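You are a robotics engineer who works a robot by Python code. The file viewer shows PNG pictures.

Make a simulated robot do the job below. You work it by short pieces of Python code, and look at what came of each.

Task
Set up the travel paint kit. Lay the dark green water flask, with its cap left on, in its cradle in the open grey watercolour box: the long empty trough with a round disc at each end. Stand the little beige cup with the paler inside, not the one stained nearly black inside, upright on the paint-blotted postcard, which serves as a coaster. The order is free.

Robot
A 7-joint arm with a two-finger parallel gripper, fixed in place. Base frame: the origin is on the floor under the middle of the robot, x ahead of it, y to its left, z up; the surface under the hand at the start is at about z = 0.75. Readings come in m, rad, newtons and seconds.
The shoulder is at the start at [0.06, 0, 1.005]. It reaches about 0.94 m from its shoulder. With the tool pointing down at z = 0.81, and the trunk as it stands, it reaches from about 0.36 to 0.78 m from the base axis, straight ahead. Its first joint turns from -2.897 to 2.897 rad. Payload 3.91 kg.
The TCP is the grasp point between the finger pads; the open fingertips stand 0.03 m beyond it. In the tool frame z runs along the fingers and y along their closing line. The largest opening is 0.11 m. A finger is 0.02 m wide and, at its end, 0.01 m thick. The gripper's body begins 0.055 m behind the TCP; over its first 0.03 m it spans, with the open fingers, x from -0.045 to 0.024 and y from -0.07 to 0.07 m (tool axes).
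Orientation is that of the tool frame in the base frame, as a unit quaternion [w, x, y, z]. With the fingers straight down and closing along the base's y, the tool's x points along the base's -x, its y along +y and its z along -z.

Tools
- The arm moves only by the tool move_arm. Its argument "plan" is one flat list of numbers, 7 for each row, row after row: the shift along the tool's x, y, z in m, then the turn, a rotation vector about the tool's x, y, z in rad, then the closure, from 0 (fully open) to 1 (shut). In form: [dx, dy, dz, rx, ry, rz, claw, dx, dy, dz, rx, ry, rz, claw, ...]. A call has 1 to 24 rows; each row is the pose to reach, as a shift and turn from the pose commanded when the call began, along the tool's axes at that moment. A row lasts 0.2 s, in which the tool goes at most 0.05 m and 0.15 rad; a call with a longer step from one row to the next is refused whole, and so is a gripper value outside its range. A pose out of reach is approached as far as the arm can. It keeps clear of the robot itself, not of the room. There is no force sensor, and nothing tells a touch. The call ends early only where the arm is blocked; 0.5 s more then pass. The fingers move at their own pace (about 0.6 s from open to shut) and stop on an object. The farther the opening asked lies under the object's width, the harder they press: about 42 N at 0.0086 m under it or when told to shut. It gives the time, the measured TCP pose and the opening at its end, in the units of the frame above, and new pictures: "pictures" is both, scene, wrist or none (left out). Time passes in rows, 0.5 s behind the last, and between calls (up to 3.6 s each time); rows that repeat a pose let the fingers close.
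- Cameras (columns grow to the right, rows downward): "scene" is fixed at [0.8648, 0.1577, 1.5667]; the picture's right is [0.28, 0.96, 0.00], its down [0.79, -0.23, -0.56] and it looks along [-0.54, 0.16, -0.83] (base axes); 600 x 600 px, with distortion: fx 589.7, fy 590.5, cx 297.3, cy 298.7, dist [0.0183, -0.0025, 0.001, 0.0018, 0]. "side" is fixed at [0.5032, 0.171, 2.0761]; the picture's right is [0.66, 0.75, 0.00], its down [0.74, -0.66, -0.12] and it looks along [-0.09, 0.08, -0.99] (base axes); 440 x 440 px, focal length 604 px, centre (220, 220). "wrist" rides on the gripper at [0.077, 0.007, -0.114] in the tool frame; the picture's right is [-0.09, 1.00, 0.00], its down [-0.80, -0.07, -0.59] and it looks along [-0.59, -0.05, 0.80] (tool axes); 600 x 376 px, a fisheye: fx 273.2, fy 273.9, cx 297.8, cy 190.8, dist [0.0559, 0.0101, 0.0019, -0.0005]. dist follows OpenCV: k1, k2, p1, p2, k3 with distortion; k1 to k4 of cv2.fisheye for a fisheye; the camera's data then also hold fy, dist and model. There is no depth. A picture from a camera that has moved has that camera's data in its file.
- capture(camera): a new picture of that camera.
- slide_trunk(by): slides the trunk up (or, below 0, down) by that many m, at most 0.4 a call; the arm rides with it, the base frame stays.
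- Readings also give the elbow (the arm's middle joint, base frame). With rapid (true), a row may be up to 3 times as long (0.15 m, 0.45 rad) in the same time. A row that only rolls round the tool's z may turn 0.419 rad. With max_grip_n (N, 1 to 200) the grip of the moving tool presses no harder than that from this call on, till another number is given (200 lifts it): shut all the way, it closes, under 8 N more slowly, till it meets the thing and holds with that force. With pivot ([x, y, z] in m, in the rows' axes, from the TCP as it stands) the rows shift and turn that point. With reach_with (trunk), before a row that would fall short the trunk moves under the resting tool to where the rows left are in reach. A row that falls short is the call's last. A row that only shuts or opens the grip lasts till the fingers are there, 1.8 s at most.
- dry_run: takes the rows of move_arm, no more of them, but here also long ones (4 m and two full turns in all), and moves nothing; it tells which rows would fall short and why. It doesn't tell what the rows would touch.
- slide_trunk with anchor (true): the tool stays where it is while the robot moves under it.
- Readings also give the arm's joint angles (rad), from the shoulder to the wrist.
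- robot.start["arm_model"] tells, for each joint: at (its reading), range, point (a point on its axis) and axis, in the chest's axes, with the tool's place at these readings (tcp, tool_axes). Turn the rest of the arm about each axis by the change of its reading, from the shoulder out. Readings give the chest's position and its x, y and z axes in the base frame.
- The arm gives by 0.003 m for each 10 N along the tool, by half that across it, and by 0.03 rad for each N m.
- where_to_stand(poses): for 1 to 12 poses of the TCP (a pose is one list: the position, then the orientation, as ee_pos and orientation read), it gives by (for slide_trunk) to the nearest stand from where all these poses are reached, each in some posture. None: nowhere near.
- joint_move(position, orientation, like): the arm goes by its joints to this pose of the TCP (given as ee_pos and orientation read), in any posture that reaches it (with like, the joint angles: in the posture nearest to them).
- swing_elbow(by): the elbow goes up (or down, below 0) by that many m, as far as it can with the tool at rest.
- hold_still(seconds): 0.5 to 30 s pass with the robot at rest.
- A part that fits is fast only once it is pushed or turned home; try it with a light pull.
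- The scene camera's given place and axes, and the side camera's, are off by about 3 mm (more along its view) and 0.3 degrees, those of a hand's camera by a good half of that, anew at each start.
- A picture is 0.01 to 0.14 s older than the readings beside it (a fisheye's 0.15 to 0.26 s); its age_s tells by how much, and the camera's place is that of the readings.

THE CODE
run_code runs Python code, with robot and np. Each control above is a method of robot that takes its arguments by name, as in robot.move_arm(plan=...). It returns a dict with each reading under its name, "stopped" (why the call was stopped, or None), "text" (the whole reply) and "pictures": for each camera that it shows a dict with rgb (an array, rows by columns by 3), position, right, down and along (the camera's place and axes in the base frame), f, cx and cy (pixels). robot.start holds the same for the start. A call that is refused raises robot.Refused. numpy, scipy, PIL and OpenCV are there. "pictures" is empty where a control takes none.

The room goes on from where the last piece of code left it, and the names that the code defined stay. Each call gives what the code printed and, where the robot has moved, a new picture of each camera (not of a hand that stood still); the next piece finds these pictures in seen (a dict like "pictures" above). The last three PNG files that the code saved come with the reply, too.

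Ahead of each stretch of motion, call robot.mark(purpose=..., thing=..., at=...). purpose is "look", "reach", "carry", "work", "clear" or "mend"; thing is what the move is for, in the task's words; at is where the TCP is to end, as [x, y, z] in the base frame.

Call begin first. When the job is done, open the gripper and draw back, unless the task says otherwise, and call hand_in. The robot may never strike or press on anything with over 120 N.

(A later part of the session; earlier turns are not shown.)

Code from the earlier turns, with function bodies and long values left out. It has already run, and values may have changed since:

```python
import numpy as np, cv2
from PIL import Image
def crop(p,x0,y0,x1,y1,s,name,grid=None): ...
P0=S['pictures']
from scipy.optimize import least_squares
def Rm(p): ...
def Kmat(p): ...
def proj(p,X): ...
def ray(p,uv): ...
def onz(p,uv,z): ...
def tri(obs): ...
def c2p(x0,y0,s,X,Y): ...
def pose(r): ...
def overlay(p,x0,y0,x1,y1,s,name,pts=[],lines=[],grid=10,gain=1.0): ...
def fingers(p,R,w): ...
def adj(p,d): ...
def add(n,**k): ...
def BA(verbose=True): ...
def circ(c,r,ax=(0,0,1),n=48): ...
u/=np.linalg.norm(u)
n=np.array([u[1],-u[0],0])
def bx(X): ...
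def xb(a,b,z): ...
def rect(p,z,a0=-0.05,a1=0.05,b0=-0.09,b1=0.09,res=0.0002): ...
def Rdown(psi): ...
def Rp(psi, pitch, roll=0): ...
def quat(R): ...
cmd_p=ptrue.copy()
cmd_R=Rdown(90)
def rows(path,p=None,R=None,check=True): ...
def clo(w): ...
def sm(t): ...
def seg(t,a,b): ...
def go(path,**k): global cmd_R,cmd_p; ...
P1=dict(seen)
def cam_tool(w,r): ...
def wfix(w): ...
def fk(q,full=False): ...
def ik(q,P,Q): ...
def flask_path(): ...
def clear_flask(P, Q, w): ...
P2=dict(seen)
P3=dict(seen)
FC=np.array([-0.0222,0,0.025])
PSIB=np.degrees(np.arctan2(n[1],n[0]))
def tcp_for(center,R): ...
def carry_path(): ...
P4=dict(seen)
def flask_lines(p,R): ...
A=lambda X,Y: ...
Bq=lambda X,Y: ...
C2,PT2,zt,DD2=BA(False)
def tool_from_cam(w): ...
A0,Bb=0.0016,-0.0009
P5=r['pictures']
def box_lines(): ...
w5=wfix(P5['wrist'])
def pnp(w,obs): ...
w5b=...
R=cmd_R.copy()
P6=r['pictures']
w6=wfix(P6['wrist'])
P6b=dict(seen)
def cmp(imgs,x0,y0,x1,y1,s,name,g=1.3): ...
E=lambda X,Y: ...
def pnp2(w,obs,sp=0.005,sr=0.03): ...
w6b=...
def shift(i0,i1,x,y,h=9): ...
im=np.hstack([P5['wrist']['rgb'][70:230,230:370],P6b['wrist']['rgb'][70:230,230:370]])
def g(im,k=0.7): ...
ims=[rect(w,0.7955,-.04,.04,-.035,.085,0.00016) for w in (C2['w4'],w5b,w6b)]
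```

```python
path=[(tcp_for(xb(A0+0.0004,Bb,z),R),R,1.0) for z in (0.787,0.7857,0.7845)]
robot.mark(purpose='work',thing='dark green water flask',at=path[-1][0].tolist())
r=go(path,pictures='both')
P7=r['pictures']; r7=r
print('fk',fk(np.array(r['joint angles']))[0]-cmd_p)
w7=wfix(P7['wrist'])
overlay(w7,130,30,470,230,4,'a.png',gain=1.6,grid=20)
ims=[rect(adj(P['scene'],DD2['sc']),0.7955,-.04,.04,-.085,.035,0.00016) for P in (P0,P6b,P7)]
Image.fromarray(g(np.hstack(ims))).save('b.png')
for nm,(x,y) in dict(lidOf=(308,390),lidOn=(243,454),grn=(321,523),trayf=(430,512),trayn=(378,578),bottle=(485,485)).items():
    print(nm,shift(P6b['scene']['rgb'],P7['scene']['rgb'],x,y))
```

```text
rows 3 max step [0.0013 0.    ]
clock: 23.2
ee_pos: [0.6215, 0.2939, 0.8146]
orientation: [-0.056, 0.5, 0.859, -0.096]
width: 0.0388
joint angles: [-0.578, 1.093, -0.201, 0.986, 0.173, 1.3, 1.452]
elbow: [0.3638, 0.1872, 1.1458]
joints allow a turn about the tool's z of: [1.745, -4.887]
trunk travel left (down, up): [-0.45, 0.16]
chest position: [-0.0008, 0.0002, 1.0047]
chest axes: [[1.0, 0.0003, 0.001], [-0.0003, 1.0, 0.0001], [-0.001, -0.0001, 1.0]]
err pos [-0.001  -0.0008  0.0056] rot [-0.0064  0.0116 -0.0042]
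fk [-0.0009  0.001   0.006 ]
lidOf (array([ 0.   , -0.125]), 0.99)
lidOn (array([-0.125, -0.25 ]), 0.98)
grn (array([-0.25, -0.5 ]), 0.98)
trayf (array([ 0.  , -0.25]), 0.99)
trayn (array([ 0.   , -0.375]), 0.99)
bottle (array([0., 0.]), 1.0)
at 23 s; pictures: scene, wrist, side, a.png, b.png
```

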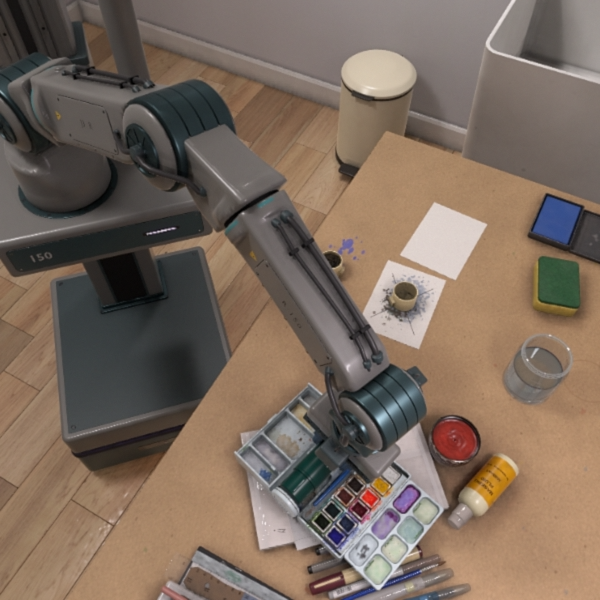

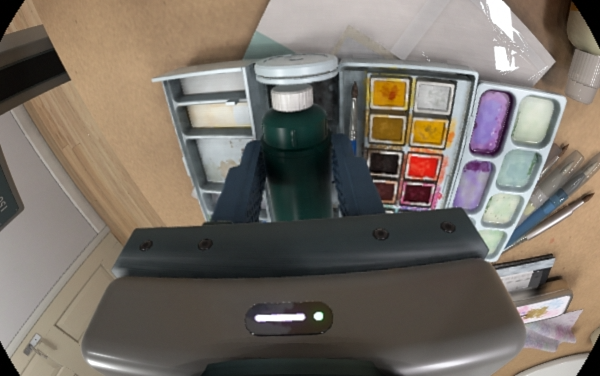

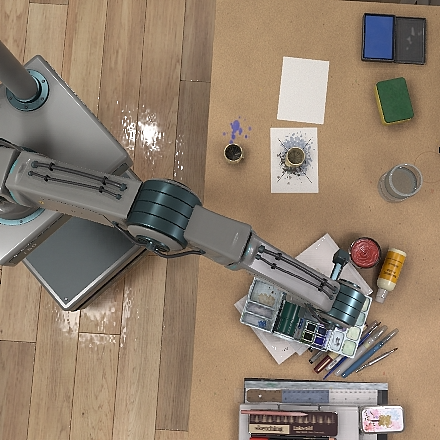

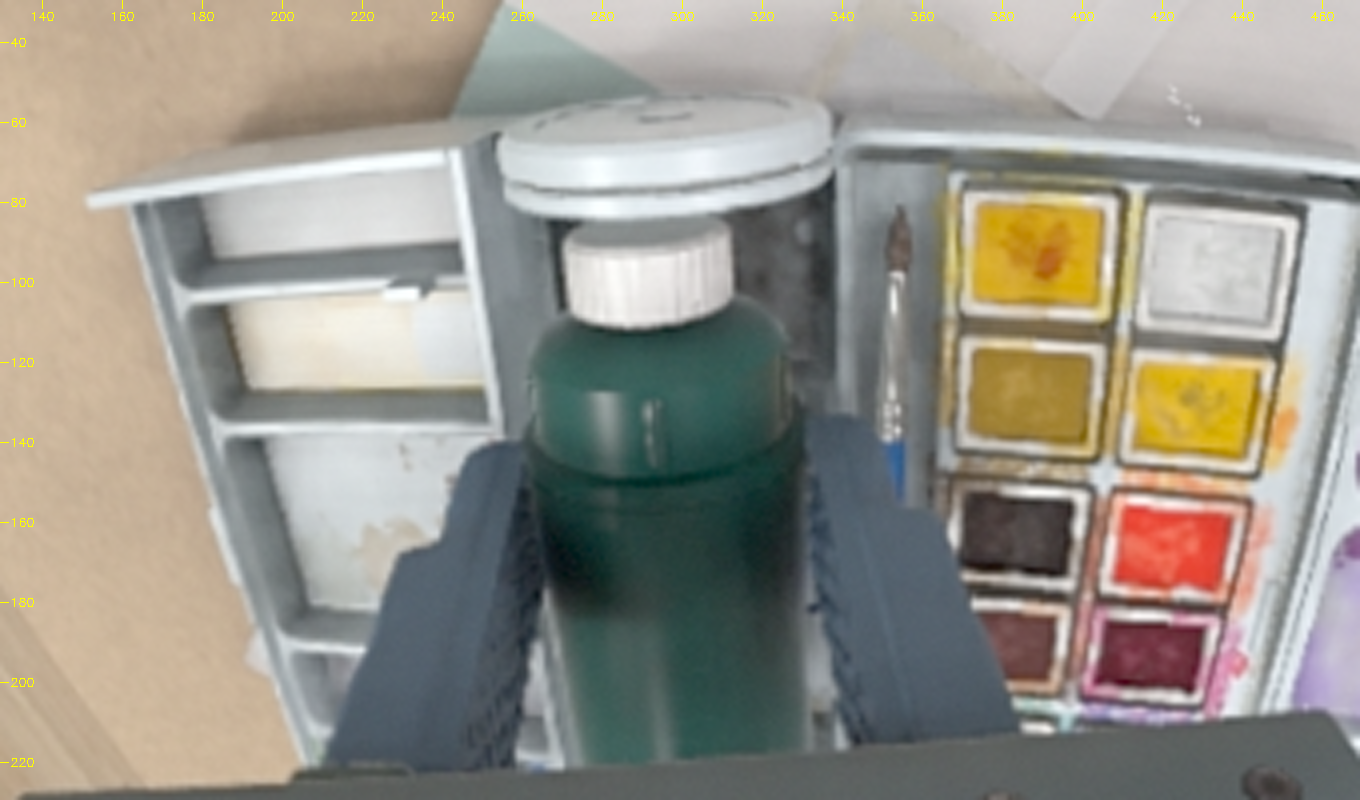

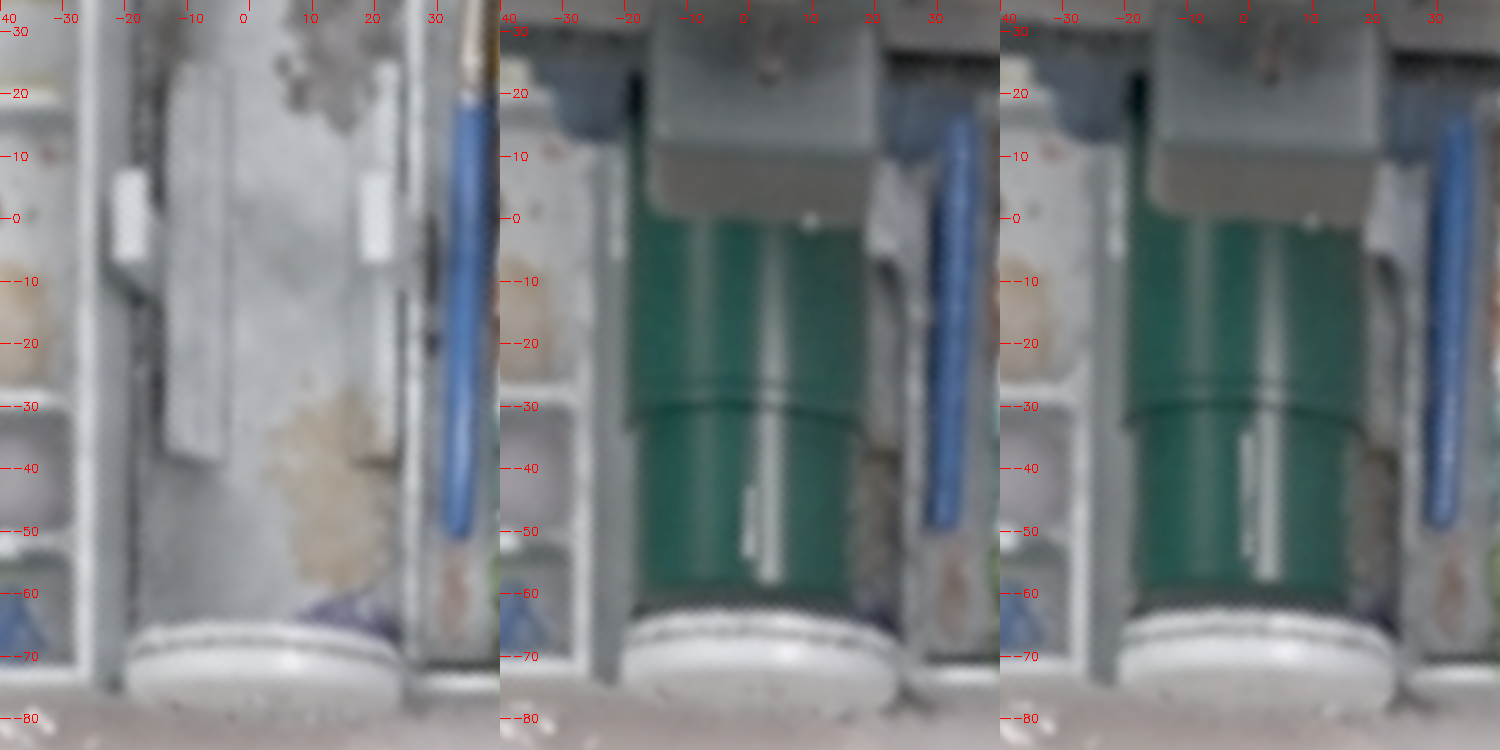

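```python
def patch(p,X,h,res):
    A_,B_=np.meshgrid(np.arange(-h,h+1)*res,-np.arange(-h,h+1)*res)
    Y=X+A_[...,None]*n+B_[...,None]*u
    uv=proj(p,Y.reshape(-1,3)).reshape(*A_.shape,2).astype(np.float32)
    return cv2.remap(np.ascontiguousarray(p['rgb']),uv[...,0],uv[...,1],cv2.INTER_CUBIC).astype(np.float32)
def match(p0,p1,X,h=26,m=28,res=0.00025):
    T=patch(p0,X,h,res); I=patch(p1,X,h+m,res)
    M=cv2.matchTemplate(I,T,cv2.TM_CCOEFF_NORMED); _,v,_,l=cv2.minMaxLoc(M)
    Y=X+(l[0]-m)*res*n-(l[1]-m)*res*u
    return proj(p1,Y)[0],v
boxp=[xb(a_,b_,0.776) for a_ in (0.050,0.062,0.075,0.086) for b_ in (0.056,0.045,0.034,0.022,0.010,-0.001)]
boxp+=[xb(a_,b_,0.778) for a_,b_ in [(0.104,0.06),(0.123,0.06),(0.146,0.06),(0.125,0.035),(0.146,0.033),(0.104,0.022),(0.123,0.022),(0.146,0.002),(0.125,0.0),(0.104,-0.02),(0.125,-0.025)]]
boxp+=[PT2['lidHf'],PT2['lidOf']]
stat=[xb(*bx(onz(C2['w4'],Bq(X,Y),z))) for X,Y,z in [(435,120,.758),(838,228,.758),(705,135,.758),(1238,243,.758),(1195,305,.758),(1283,488,.755),(1240,500,.757),(380,200,.758)]]
def solve(w,pts,src):
    ob=[]
    for X in pts:
        uv,v=match(src,w,X)
        if v>0.75: ob.append((X,uv))
    X=np.array([o[0] for o in ob]); uv=np.array([o[1] for o in ob])
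    o=least_squares(lambda d:np.r_[((proj(adj(w,d),X)-uv)/0.4).ravel(),d[:3]/0.01,d[3:]/0.05],np.zeros(6),x_scale=0.001,loss='soft_l1')
    w2=adj(w,o.x); print('  n',len(ob),'rms',np.sqrt(np.median((proj(w2,X)-uv)**2)).round(2),'dpos',o.x[:3],'rot n,u,z',np.round([o.x[3:]@n,o.x[3:]@u,o.x[5]],4)); return w2
for nm,w in (('P5',w5),('P6',w6),('P6b',wfix(P6b['wrist'])),('P7',w7),('P7b',wfix(seen['wrist']))):
    print(nm); wb=solve(w,boxp,C2['w4'])
    pt,Rt=tool_from_cam(wb)
    print('  flask',bx(pt+Rt@FC),[np.round(bx(pt+Rt@[0,y,0.03])[[0,2]],4).tolist() for y in (-.0295,-.026,-.0195,.0195,.023,.0295)])
    print('  static resid',[np.round(match(C2['w4'],w,X)[0]-proj(w,X)[0],1).tolist() for X in stat])
cmp([P5['wrist']['rgb'],P6b['wrist']['rgb'],seen['wrist']['rgb']],440,30,600,290,4,'a.png')
cmp([P5['wrist']['rgb'],P6b['wrist']['rgb'],seen['wrist']['rgb']],140,40,290,230,4,'b.png',1.7)
```

```text
P5
  n 33 rms 0.12 dpos [-0.0009  0.0018  0.0008] rot n,u,z [-0.0104  0.0034 -0.0025]
  flask [0.0005 0.0006 0.8044] [[-0.0293, 0.8054], [-0.0259, 0.8046], [-0.0196, 0.8033], [0.0186, 0.7952], [0.022, 0.7944], [0.0284, 0.7931]]
  static resid [[1.5, -0.2], [0.4, 0.4], [2.1, 0.4], [0.6, 0.1], [0.3, 0.0], [-0.0, -0.6], [-3.8, 3.0], [1.7, -0.2]]
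P6
  n 32 rms 0.14 dpos [0.0013 0.0006 0.001 ] rot n,u,z [-0.0009  0.0163  0.0026]
  flask [-0.0008  0.0002  0.794 ] [[-0.0306, 0.796], [-0.0272, 0.7952], [-0.0209, 0.7937], [0.0171, 0.7846], [0.0205, 0.7838], [0.0268, 0.7823]]
  static resid [[-0.4, -0.4], [-1.3, -0.5], [1.8, 0.4], [0.1, -0.4], [-1.8, 0.5], [-1.6, -1.5], [1.3, -2.7], [0.1, -1.6]]
P6b
  n 33 rms 0.14 dpos [0.0011 0.0007 0.0008] rot n,u,z [-0.0028  0.0154  0.0024]
  flask [-0.0007  0.0002  0.7939] [[-0.0306, 0.7958], [-0.0272, 0.795], [-0.0209, 0.7935], [0.0171, 0.7845], [0.0205, 0.7837], [0.0268, 0.7822]]
  static resid [[-0.8, 0.1], [-1.3, -0.5], [1.3, 0.4], [0.1, -0.4], [-1.8, 0.5], [-1.6, -1.5], [1.3, -2.7], [0.4, -2.0]]
P7
  n 30 rms 0.14 dpos [0.0043 0.0017 0.0004] rot n,u,z [0.0043 0.0471 0.0031]
  flask [-0.0002  0.0001  0.7937] [[-0.0299, 0.7967], [-0.0266, 0.7957], [-0.0203, 0.794], [0.0173, 0.7837], [0.0207, 0.7828], [0.027, 0.7811]]
  static resid [[3.1, 0.0], [3.0, 1.0], [6.6, -0.6], [3.1, 1.4], [-0.1, 3.2], [0.6, -0.2], [6.7, -1.8], [4.0, -2.0]]
P7b
  n 30 rms 0.15 dpos [0.0043 0.0018 0.0004] rot n,u,z [0.0043 0.0473 0.0031]
  flask [-0.0002  0.0001  0.7937] [[-0.0299, 0.7967], [-0.0266, 0.7958], [-0.0203, 0.7941], [0.0173, 0.7838], [0.0207, 0.7828], [0.027, 0.7811]]
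  static resid [[3.1, 0.0], [3.0, 1.0], [6.6, -1.0], [3.1, 1.4], [0.3, 3.2], [0.6, -0.2], [6.8, -1.5], [4.0, -2.0]]
at 23 s; pictures: a.png, b.png
```

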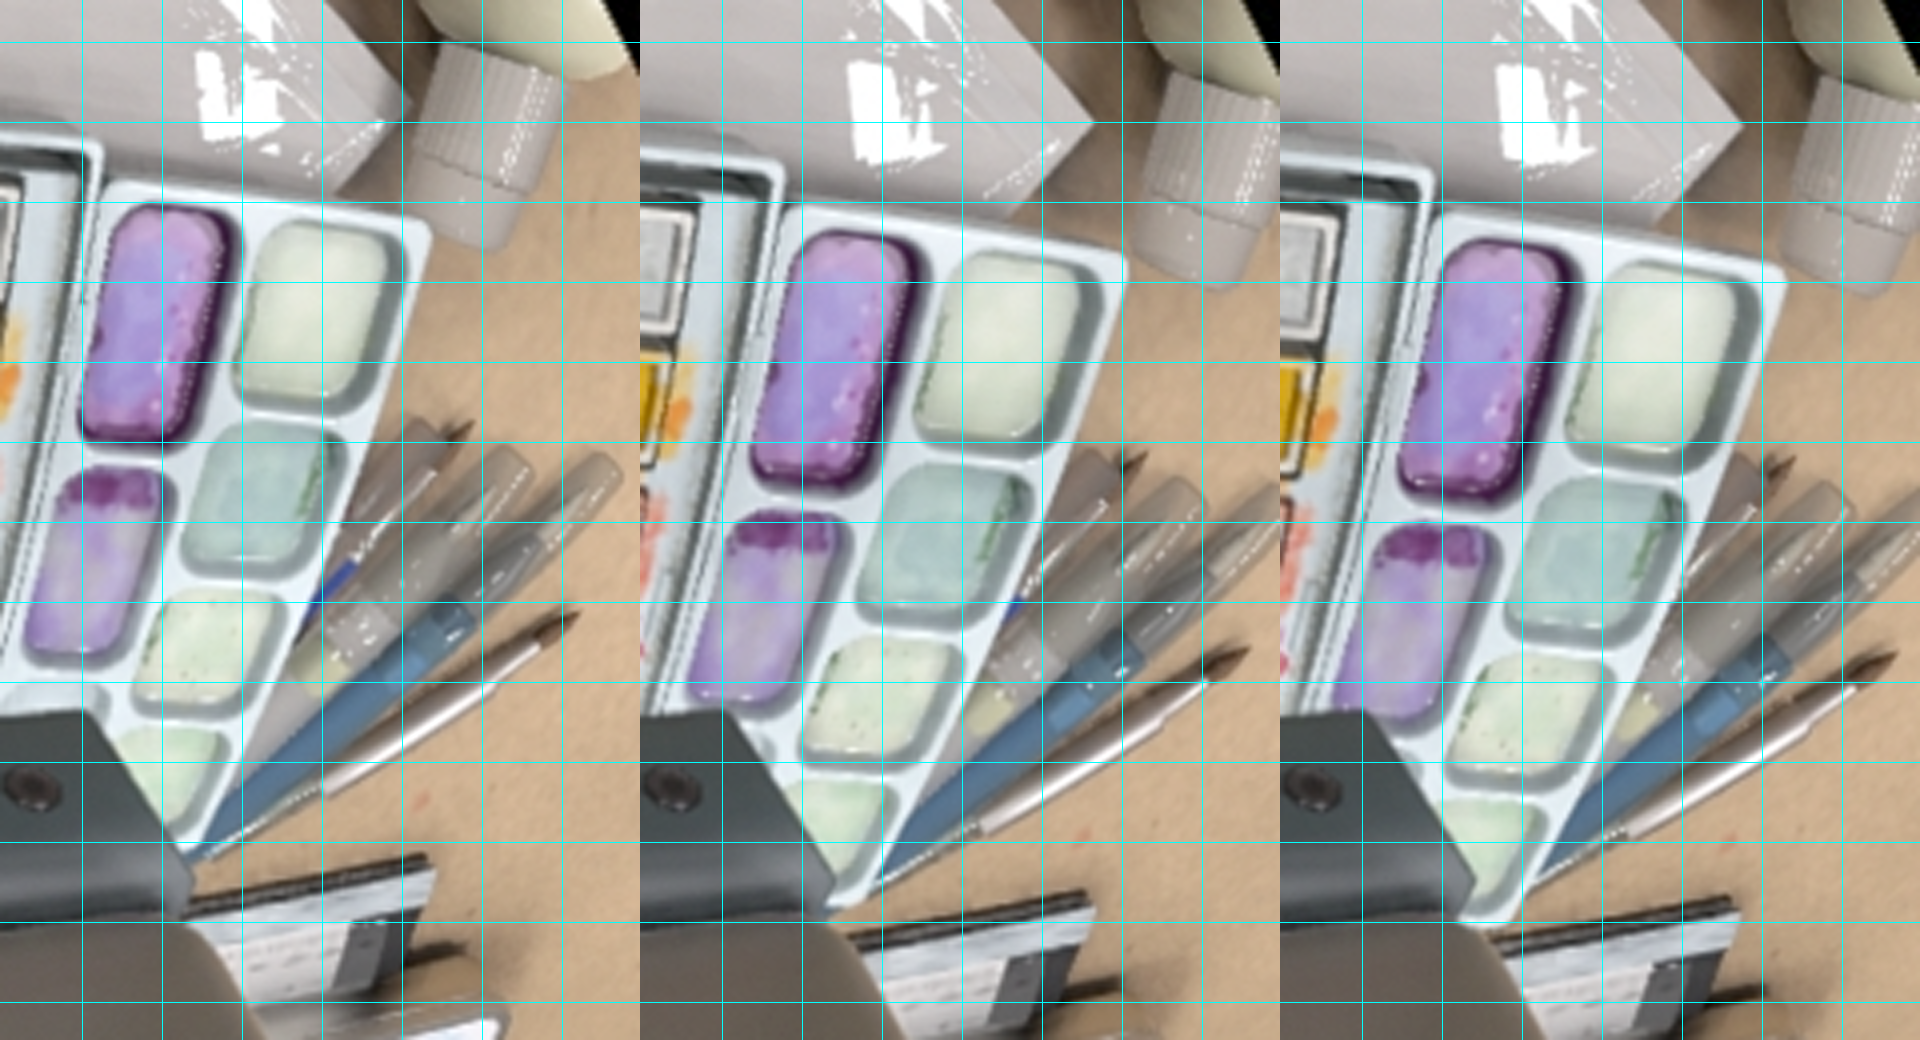

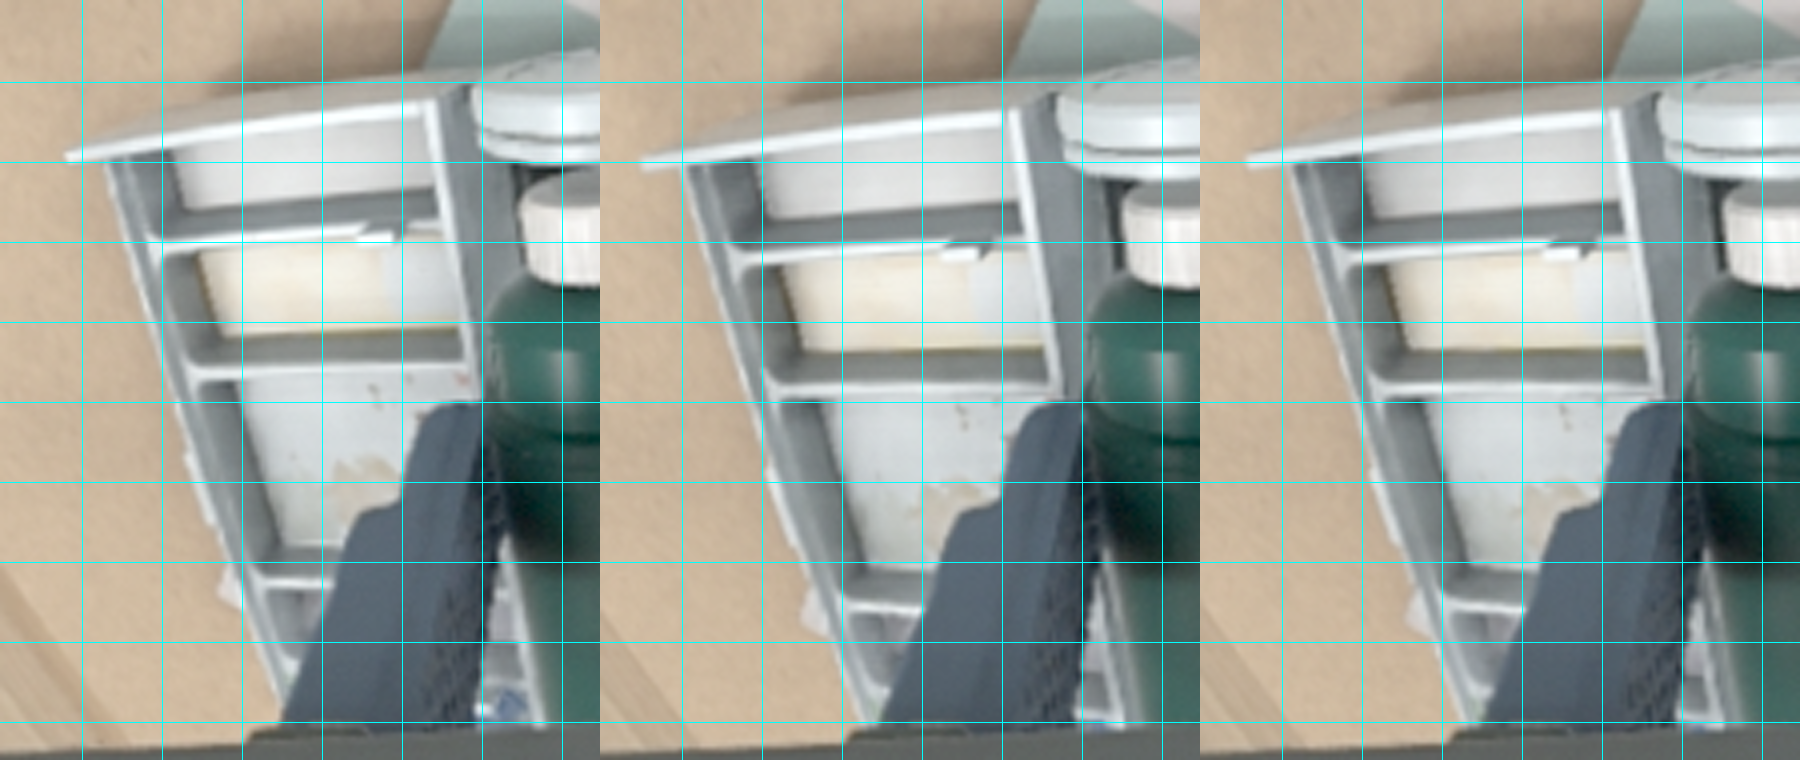

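```python
def enh(p,x0,y0,x1,y1,s,lo=60,hi=210,grid=10):
    im=p['rgb'][y0:y1,x0:x1].astype(np.float32)
    im=np.clip((cv2.resize(im,None,fx=s,fy=s,interpolation=cv2.INTER_LANCZOS4)-lo)/(hi-lo),0,1)
    return np.ascontiguousarray((im*255).astype(np.uint8))
Image.fromarray(enh(P4['wrist'],345,92,420,180,12,60,200)).save('a.png')
avg=dict(P0['scene']); avg['rgb']=np.mean([P['scene']['rgb'] for P in (P0,P1,P2,P3)],0)
Image.fromarray(enh(avg,285,432,355,502,14,70,210)).save('b.png')
Image.fromarray(np.hstack([enh(P['scene'],298,440,346,488,12,30,190) for P in (P4,P5,P7)])).save('c.png')
```

```text
at 23 s; pictures: a.png, b.png, c.png
```

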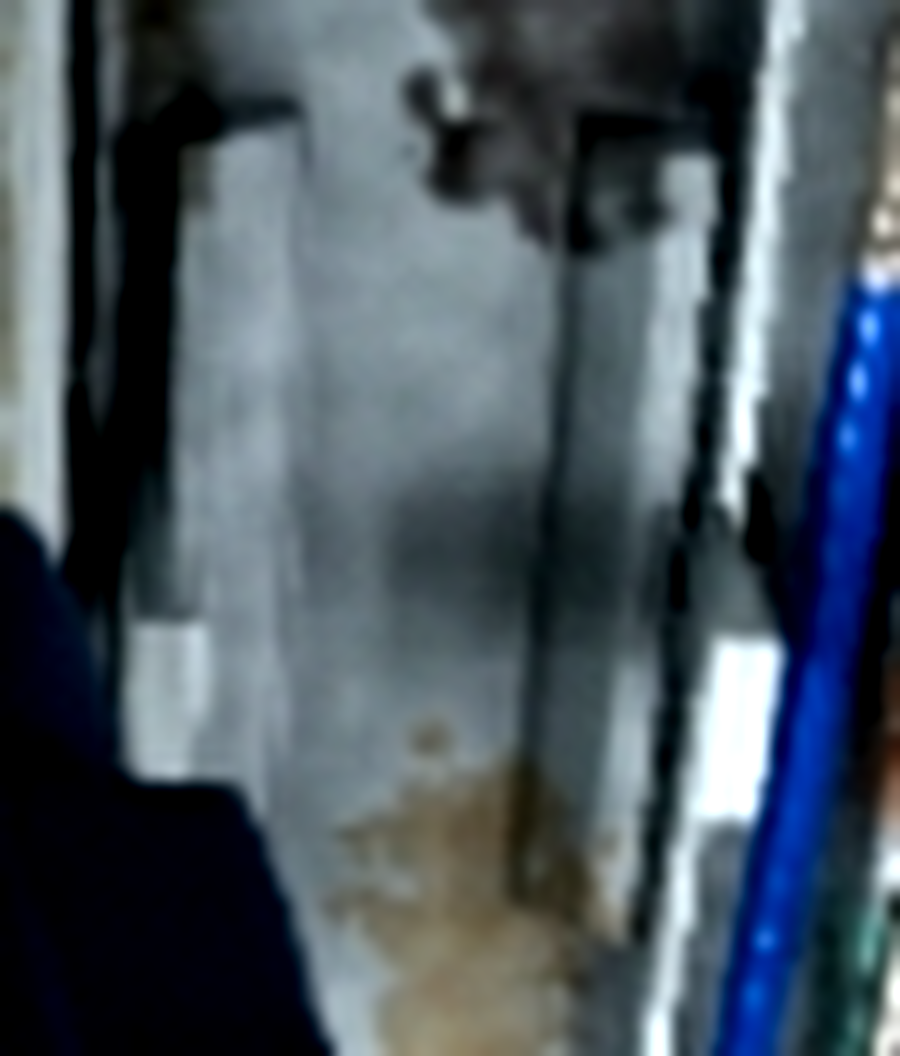

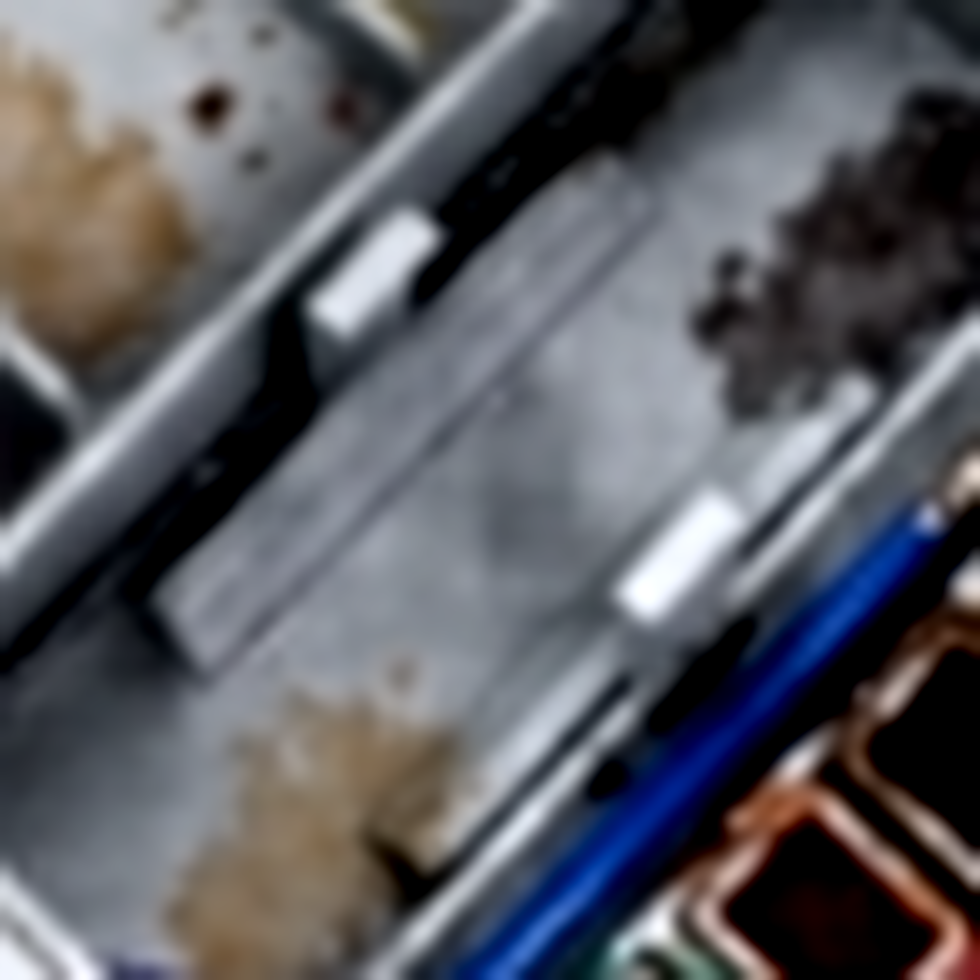

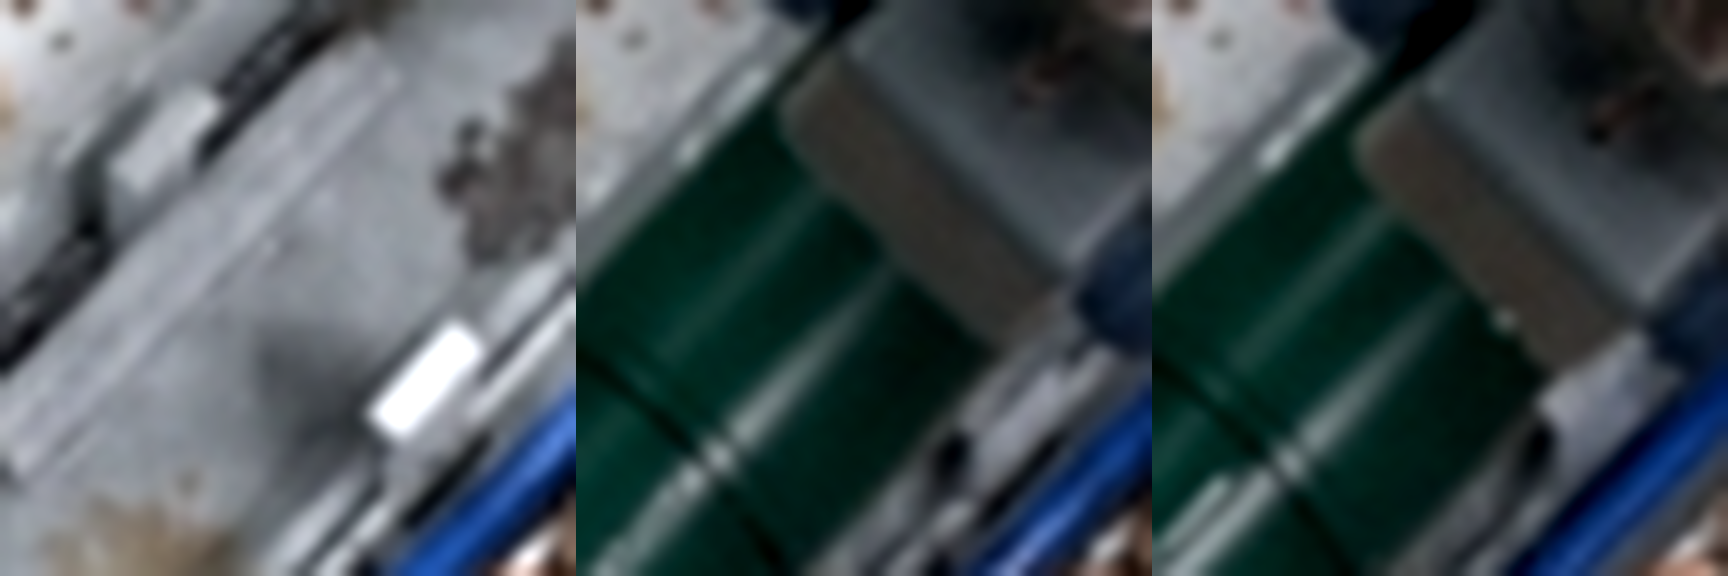

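```python
W=lambda X,Y:c2p(345,92,12,X,Y); Sx=lambda X,Y:c2p(285,432,14,X,Y)
for nm,a_,b_ in [('L top outer far',W(180,150),Sx(608,152)),('L low far',W(298,120),Sx(660,205)),('R top outer far',W(715,157),Sx(880,392)),('R top inner far',W(662,152),Sx(848,370)),('R top outer near',W(632,940),Sx(425,875)),
                 ('tabR far outer',W(785,638),Sx(745,518)),('tabR far inner',W(708,636),Sx(712,487)),('tabR near outer',W(757,824),Sx(645,622)),('tabR near inner',W(690,822),Sx(610,593)),
                 ('tabL far outer',W(125,622),Sx(407,205)),('tabL far inner',W(210,622),Sx(443,237)),('stain',W(452,160),Sx(712,322)),('spot',W(430,740),Sx(402,674))]:
    X,res=tri([(C2['w4'],a_),(C2['sc'],b_)]); print(nm,bx(X),res)
wb7=solve(wfix(seen['wrist']),boxp,C2['w4']); wb5=solve(w5,boxp,C2['w4'])
pt,Rt=tool_from_cam(wb7)
Ld=[circ(xb(0.0005,b_,0.7845),0.022,u) for b_ in(0.0667,0.076)]
overlay(wb7,240,40,360,230,6,'a.png',lines=Ld+flask_lines(pt,Rt)+box_lines()[2:],gain=1.8)
overlay(C2['w4'],340,40,430,90,10,'b.png',lines=Ld,gain=1.0)
overlay(C2['sc'],265,405,380,525,8,'c.png',lines=Ld+[circ(xb(0.0005,-b_,0.7845),0.022,u) for b_ in(0.0667,0.076)],gain=1.0)
```

```text
L top outer far [-0.0172  0.0321  0.7709] [array([ 1.3, -0.5]), array([-0.8, -0.3])]
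L low far [-0.0097  0.0329  0.7675] [array([ 0.2, -0.1]), array([-0.2, -0.1])]
R top outer far [0.0193 0.0324 0.7716] [array([ 0.2, -0.1]), array([-0.2, -0. ])]
R top inner far [0.0156 0.0323 0.7707] [array([ 0.1, -0. ]), array([-0., -0.])]
R top outer near [ 0.0191 -0.0324  0.7714] [array([-0.5,  0.2]), array([0.4, 0.1])]
tabR far outer [0.0224 0.0072 0.7958] [array([-0.2,  0.1]), array([0.1, 0. ])]
tabR far inner [0.0176 0.0072 0.7954] [array([ 0.4, -0.2]), array([-0.3, -0.1])]
tabR near outer [ 0.0221 -0.0068  0.7964] [array([-0.1,  0. ]), array([0.1, 0. ])]
tabR near inner [ 0.0177 -0.007   0.7959] [array([ 0.1, -0. ]), array([-0.1, -0. ])]
tabL far outer [-0.0217  0.0073  0.796 ] [array([ 0.5, -0.1]), array([-0.3, -0.1])]
tabL far inner [-0.0165  0.0074  0.7963] [array([-0.1,  0. ]), array([0.1, 0. ])]
stain [0.0015 0.0288 0.7638] [array([-0.1,  0. ]), array([0., 0.])]
spot [ 0.0028 -0.0185  0.7646] [array([ 0.1, -0. ]), array([-0., -0.])]
  n 30 rms 0.15 dpos [0.0043 0.0018 0.0004] rot n,u,z [0.0043 0.0473 0.0031]
  n 33 rms 0.12 dpos [-0.0009  0.0018  0.0008] rot n,u,z [-0.0104  0.0034 -0.0025]
at 23 s; pictures: a.png, b.png, c.png
```

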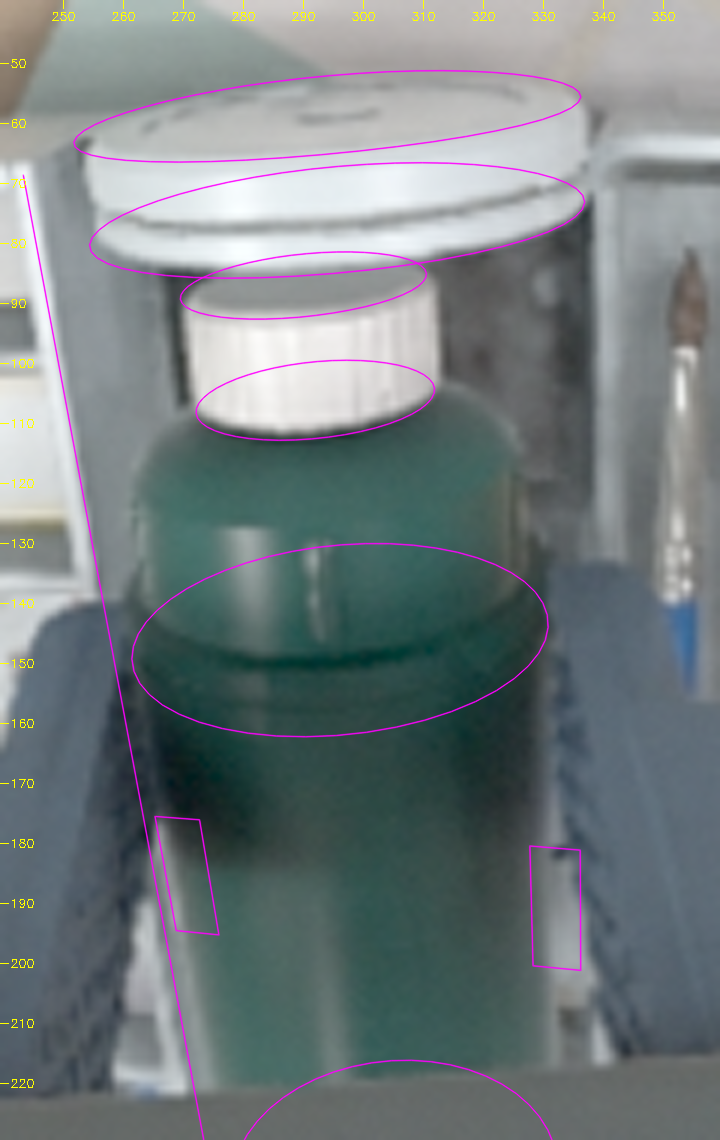

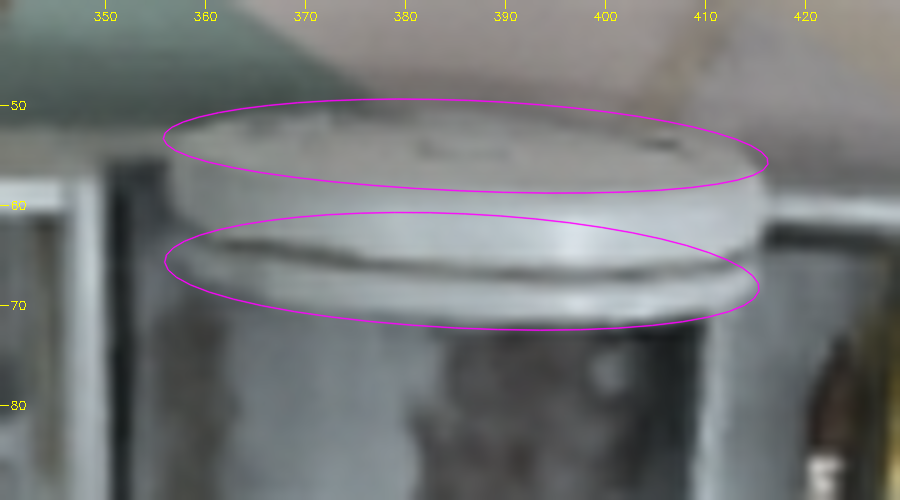

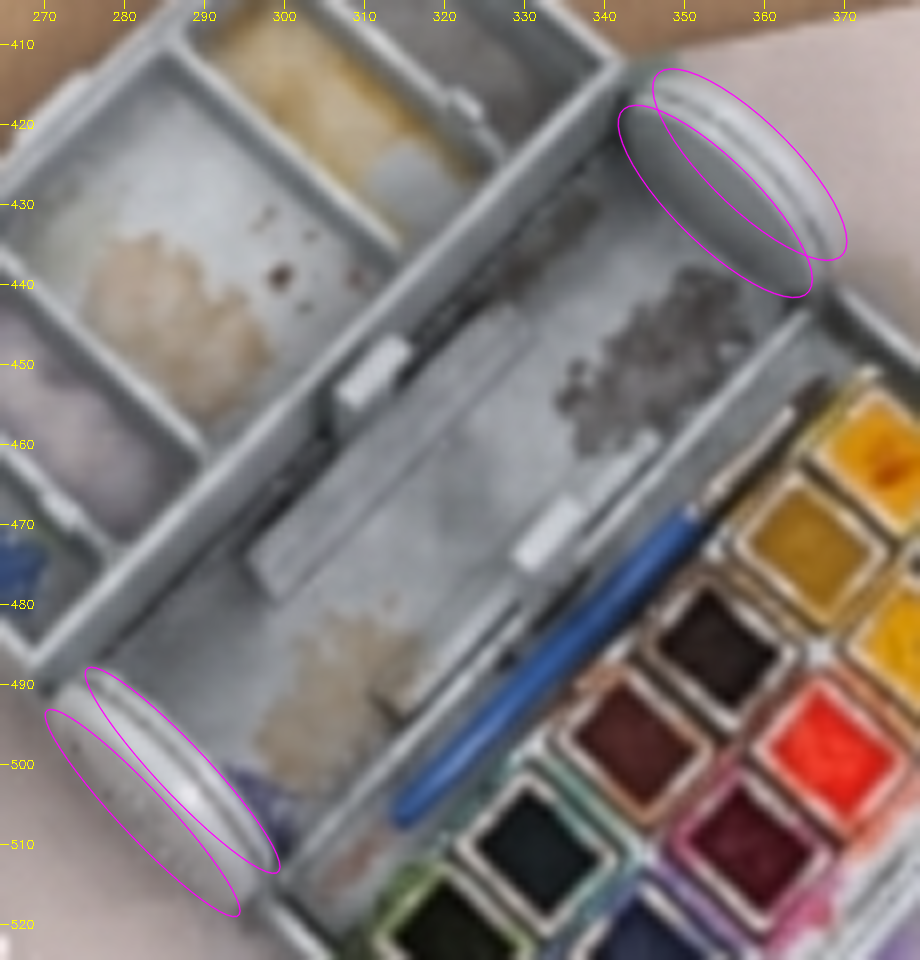

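```python
R1=Rp(PSIB,0,12.7); R2=Rp(PSIB,0,13.5)
p1=tcp_for(xb(A0+0.0002,Bb,0.7882),R1); p2=tcp_for(xb(A0,Bb,0.792),R2)
wo=clo(0.047)
path=[(p1,R1,1.0),(p2,R2,1.0),(p2,R2,wo)]
# then up along the fingers, over to the middle, hand upright, fingers shutting once above the flask
def tip2tcp(tip,R): return tip-R@np.array([0,0,0.03])
t0=bx(p2+R2@[0,0,0.03]); zt_=R2[:,2]
keys=[(0.005,13.5,0,wo),(0.015,12,0.02,wo),(0.025,9,0.2,wo),(0.032,5.5,0.5,wo),(0.035,2.2,0.8,1.0),(0.0355,0.5,0.96,1.0),(0.035,0,1.0,1.0)]
for dz,ro,s,c in keys:
    R=Rp(PSIB,0,ro)
    a_=t0[0]+min(dz,0.02)*np.tan(np.radians(13.5))*(1-s)+(A0-t0[0])*s
    tip=xb(a_,t0[1]+(0.0008-t0[1])*s,t0[2]+dz)
    path.append((tip2tcp(tip,R),R,c)); print(bx(tip),ro)
robot.mark(purpose='reach',thing='dark green water flask',at=path[-1][0].tolist())
r=go(path,pictures='both')
P8=r['pictures']; r8=r
```

```text
[0.0016 0.0213 0.7921] 13.5
[0.004  0.0209 0.8021] 12
[0.0045 0.0172 0.8121] 9
[0.0034 0.0111 0.8191] 5.5
[0.0023 0.0049 0.8221] 2.2
[0.0017 0.0016 0.8226] 0.5
[0.0016 0.0008 0.8221] 0
rows 10 max step [0.011  0.0611]
clock: 25.7
ee_pos: [0.6271, 0.2744, 0.8506]
orientation: [-0.002, 0.502, 0.865, -0.002]
width: 0.0118
joint angles: [-0.565, 0.89, -0.202, 1.272, 0.187, 1.004, 1.388]
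elbow: [0.3348, 0.1642, 1.2142]
joints allow a turn about the tool's z of: [1.92, -5.061]
trunk travel left (down, up): [-0.45, 0.16]
chest position: [0.0, 0.001, 1.0052]
chest axes: [[1.0, 0.0, -0.0001], [0.0, 1.0, -0.0002], [0.0001, 0.0002, 1.0]]
err pos [-0.0008  0.0002 -0.0015] rot [-0.0015  0.0055 -0.0016]
at 26 s; pictures: scene, wrist, side
```

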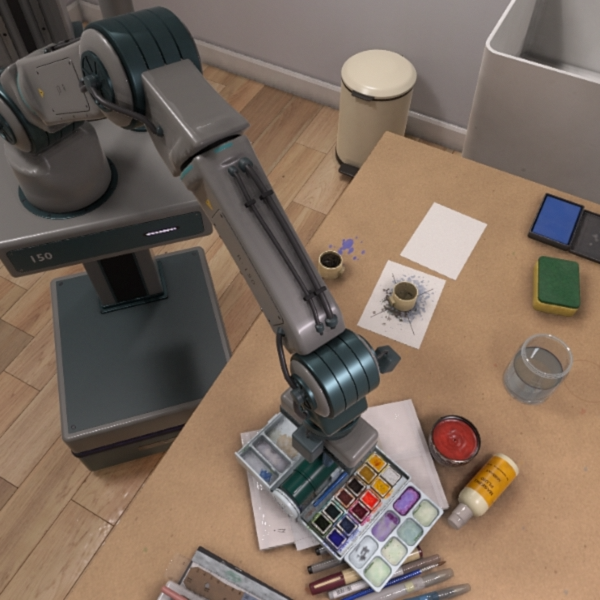

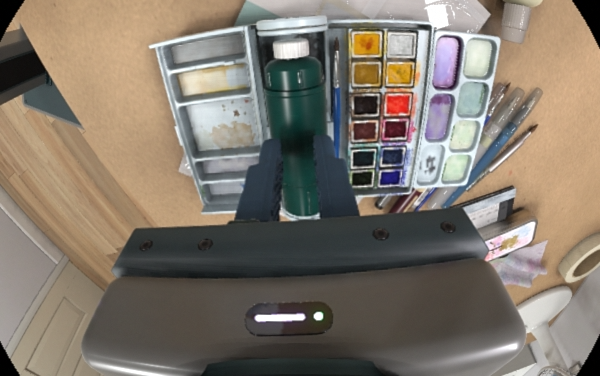

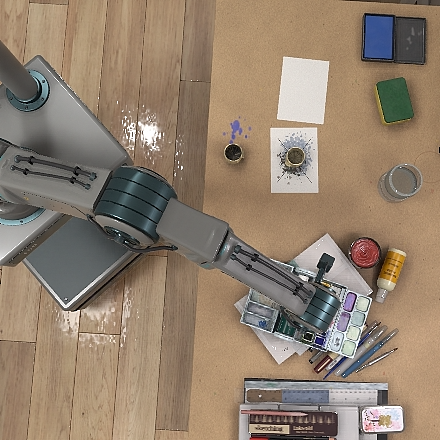

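```python
P8b=dict(seen)
c8=robot.capture(camera='wrist'); print(c8['text'])
w8=wfix(c8['pictures']['wrist']); wb8=solve(w8,boxp,C2['w4'])
pt,Rt=tool_from_cam(wb8); print('tips in box frame',bx(pt+Rt@[0,0,0.03]))
def fl(a_,b_,z,pitch=0):
    ax=u*np.cos(pitch)+np.array([0,0,np.sin(pitch)])
    return [circ(xb(a_,b_,z)+ax*(h-0.0627),rr,ax) for h,rr in [(0,0.017),(0.031,0.0195),(0.096,0.0195),(0.1158,0.0105),(0.1256,0.0105)]]
overlay(wb8,235,5,365,225,5,'a.png',gain=1.8)
overlay(wb8,245,10,345,125,9,'b.png',lines=fl(0.0003,0,0.7937)+Ld,gain=1.8)
ims=[rect(adj(P['scene'],DD2['sc']),0.7955,-.04,.04,-.085,.035,0.00016) for P in (P0,P7,P8b)]
Image.fromarray(g(np.hstack(ims))).save('c.png')
for nm,(x,y) in dict(lidOn=(243,454),grn=(321,523),trayf=(430,512),trayn=(378,578),pen=(315,569),pen2=(440,578)).items():
    print(nm,shift(P0['scene']['rgb'],P8b['scene']['rgb'],x,y))
print('bottle',shift(P7['scene']['rgb'],P8b['scene']['rgb'],485,485))
```

```text
taken
  n 36 rms 0.15 dpos [0.0011 0.0036 0.0016] rot n,u,z [-0.0111  0.0256  0.0064]
tips in box frame [-0.0004  0.0015  0.8264]
lidOn (array([ 0.875, -0.375]), 0.93)
grn (array([ 0.375, -0.125]), 0.97)
trayf (array([0.875, 1.25 ]), 0.95)
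trayn (array([0.25, 0.75]), 0.98)
pen (array([0., 0.]), 1.0)
pen2 (array([0., 0.]), 1.0)
bottle (array([0., 0.]), 1.0)
at 29 s; pictures: a.png, b.png, c.png
```

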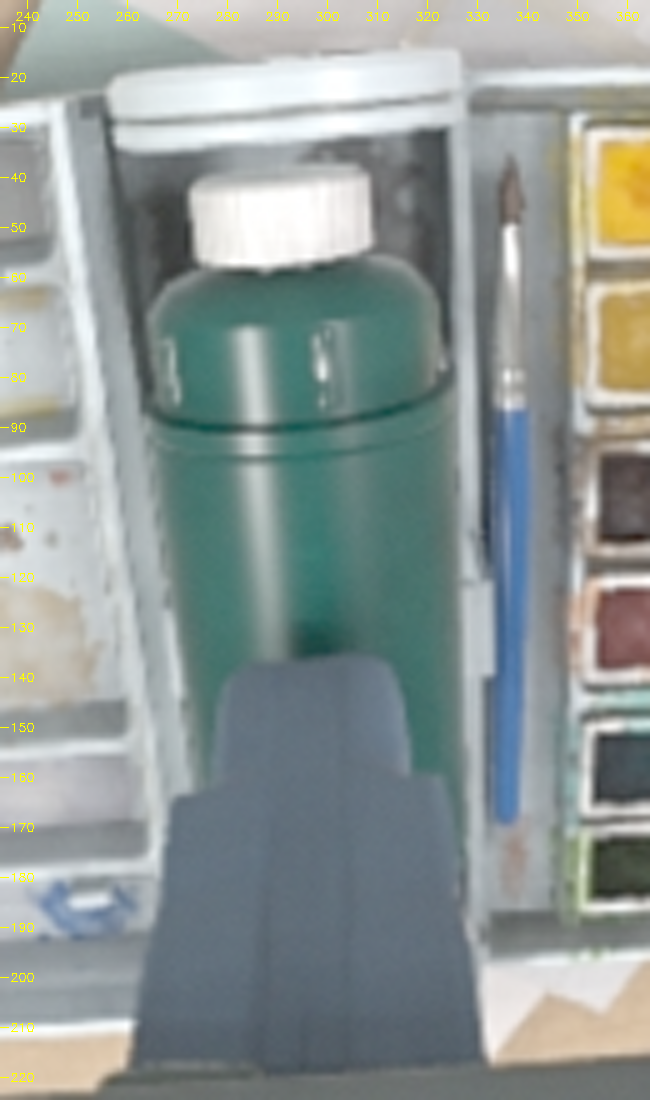

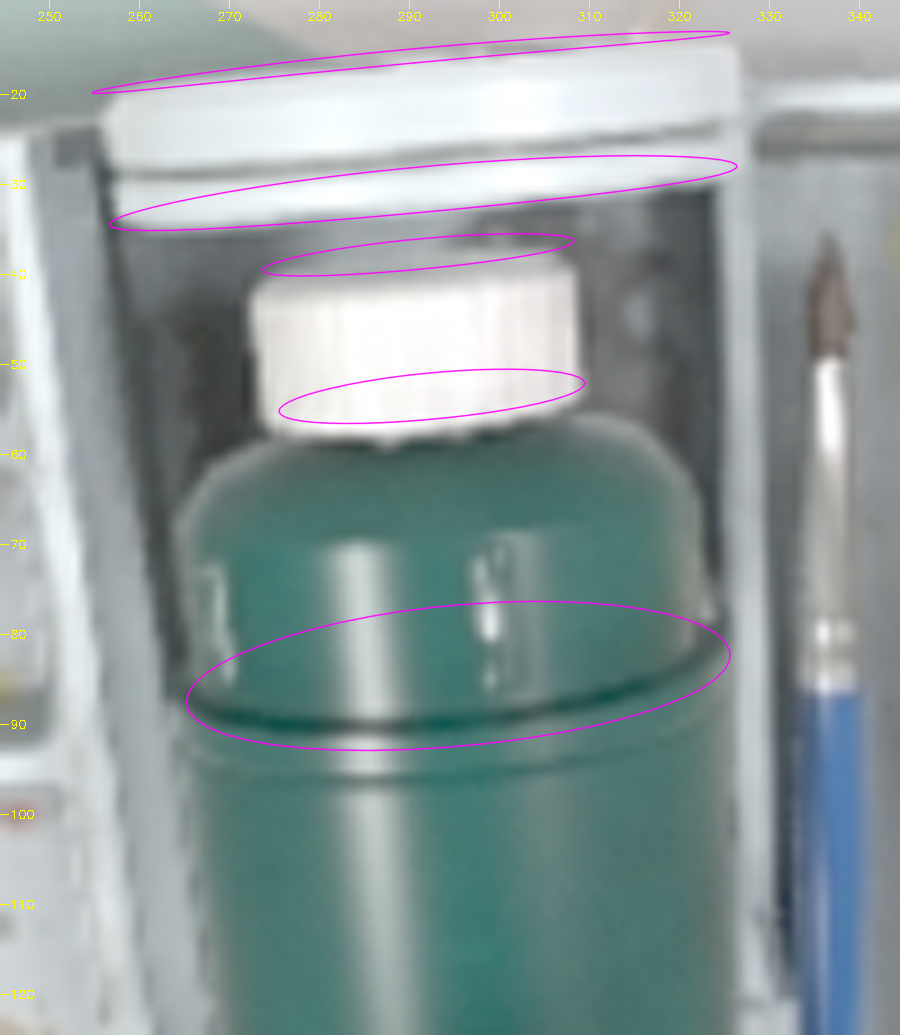

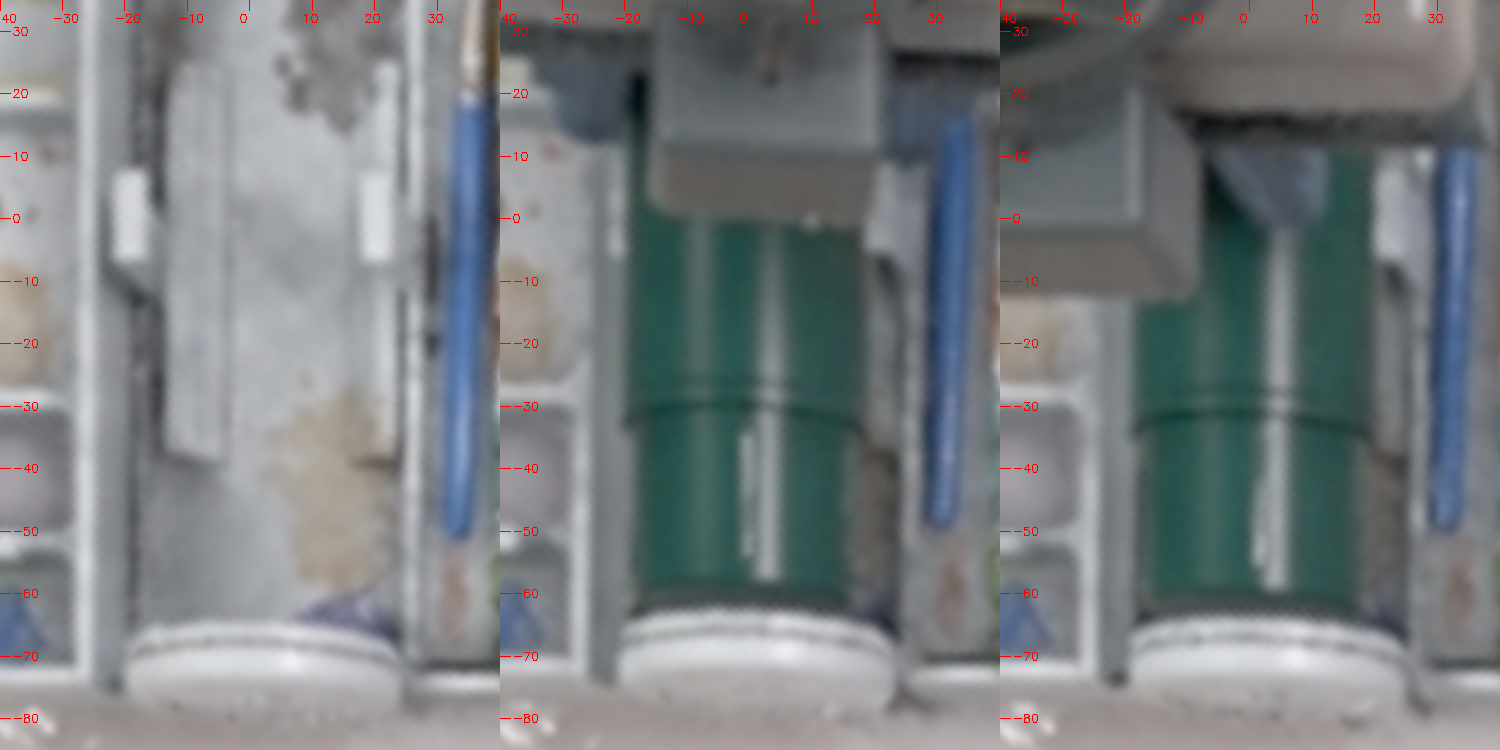

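```python
R=cmd_R.copy()
path=[(tip2tcp(xb(A0+0.0003,0.0003,z),R),R,1.0) for z in (0.819,0.814,0.8105,0.8075,0.805,0.8025,0.8003,0.7987,0.798)]
robot.mark(purpose='work',thing='dark green water flask',at=path[-1][0].tolist())
r=go(path,pictures='both')
P9=r['pictures']; r9=r
print('fk',fk(np.array(r['joint angles']))[0]-cmd_p)
w9=wfix(P9['wrist']); wb9=solve(w9,boxp,C2['w4'])
pt,Rt=tool_from_cam(wb9); print('tips in box frame',bx(pt+Rt@[0,0,0.03]))
overlay(wb9,235,5,365,225,5,'a.png',gain=1.8)
ims=[rect(adj(P['scene'],DD2['sc']),0.7955,-.04,.04,-.085,.035,0.00016) for P in (P0,P8b,P9)]
Image.fromarray(g(np.hstack(ims))).save('c.png')
```

```text
rows 9 max step [0.005 0.   ]
clock: 31.1
ee_pos: [0.6278, 0.2745, 0.8384]
orientation: [0.002, 0.503, 0.864, 0.004]
width: 0.0
joint angles: [-0.562, 0.909, -0.199, 1.276, 0.192, 0.967, 1.382]
elbow: [0.337, 0.1669, 1.2097]
joints allow a turn about the tool's z of: [1.92, -5.061]
trunk travel left (down, up): [-0.45, 0.16]
chest position: [-0.0016, -0.0006, 1.0055]
chest axes: [[1.0, 0.0001, 0.0013], [-0.0001, 1.0, 0.0004], [-0.0013, -0.0004, 1.0]]
err pos [-0.0006  0.0006  0.0104] rot [ 0.0049 -0.0075 -0.0044]
fk [0.0021 0.0006 0.011 ]
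  n 36 rms 0.39 dpos [-0.0022  0.0057  0.004 ] rot n,u,z [-0.023   0.022  -0.0085]
tips in box frame [-0.0003  0.002   0.8163]
at 31 s; pictures: scene, wrist, side, a.png, c.png
```

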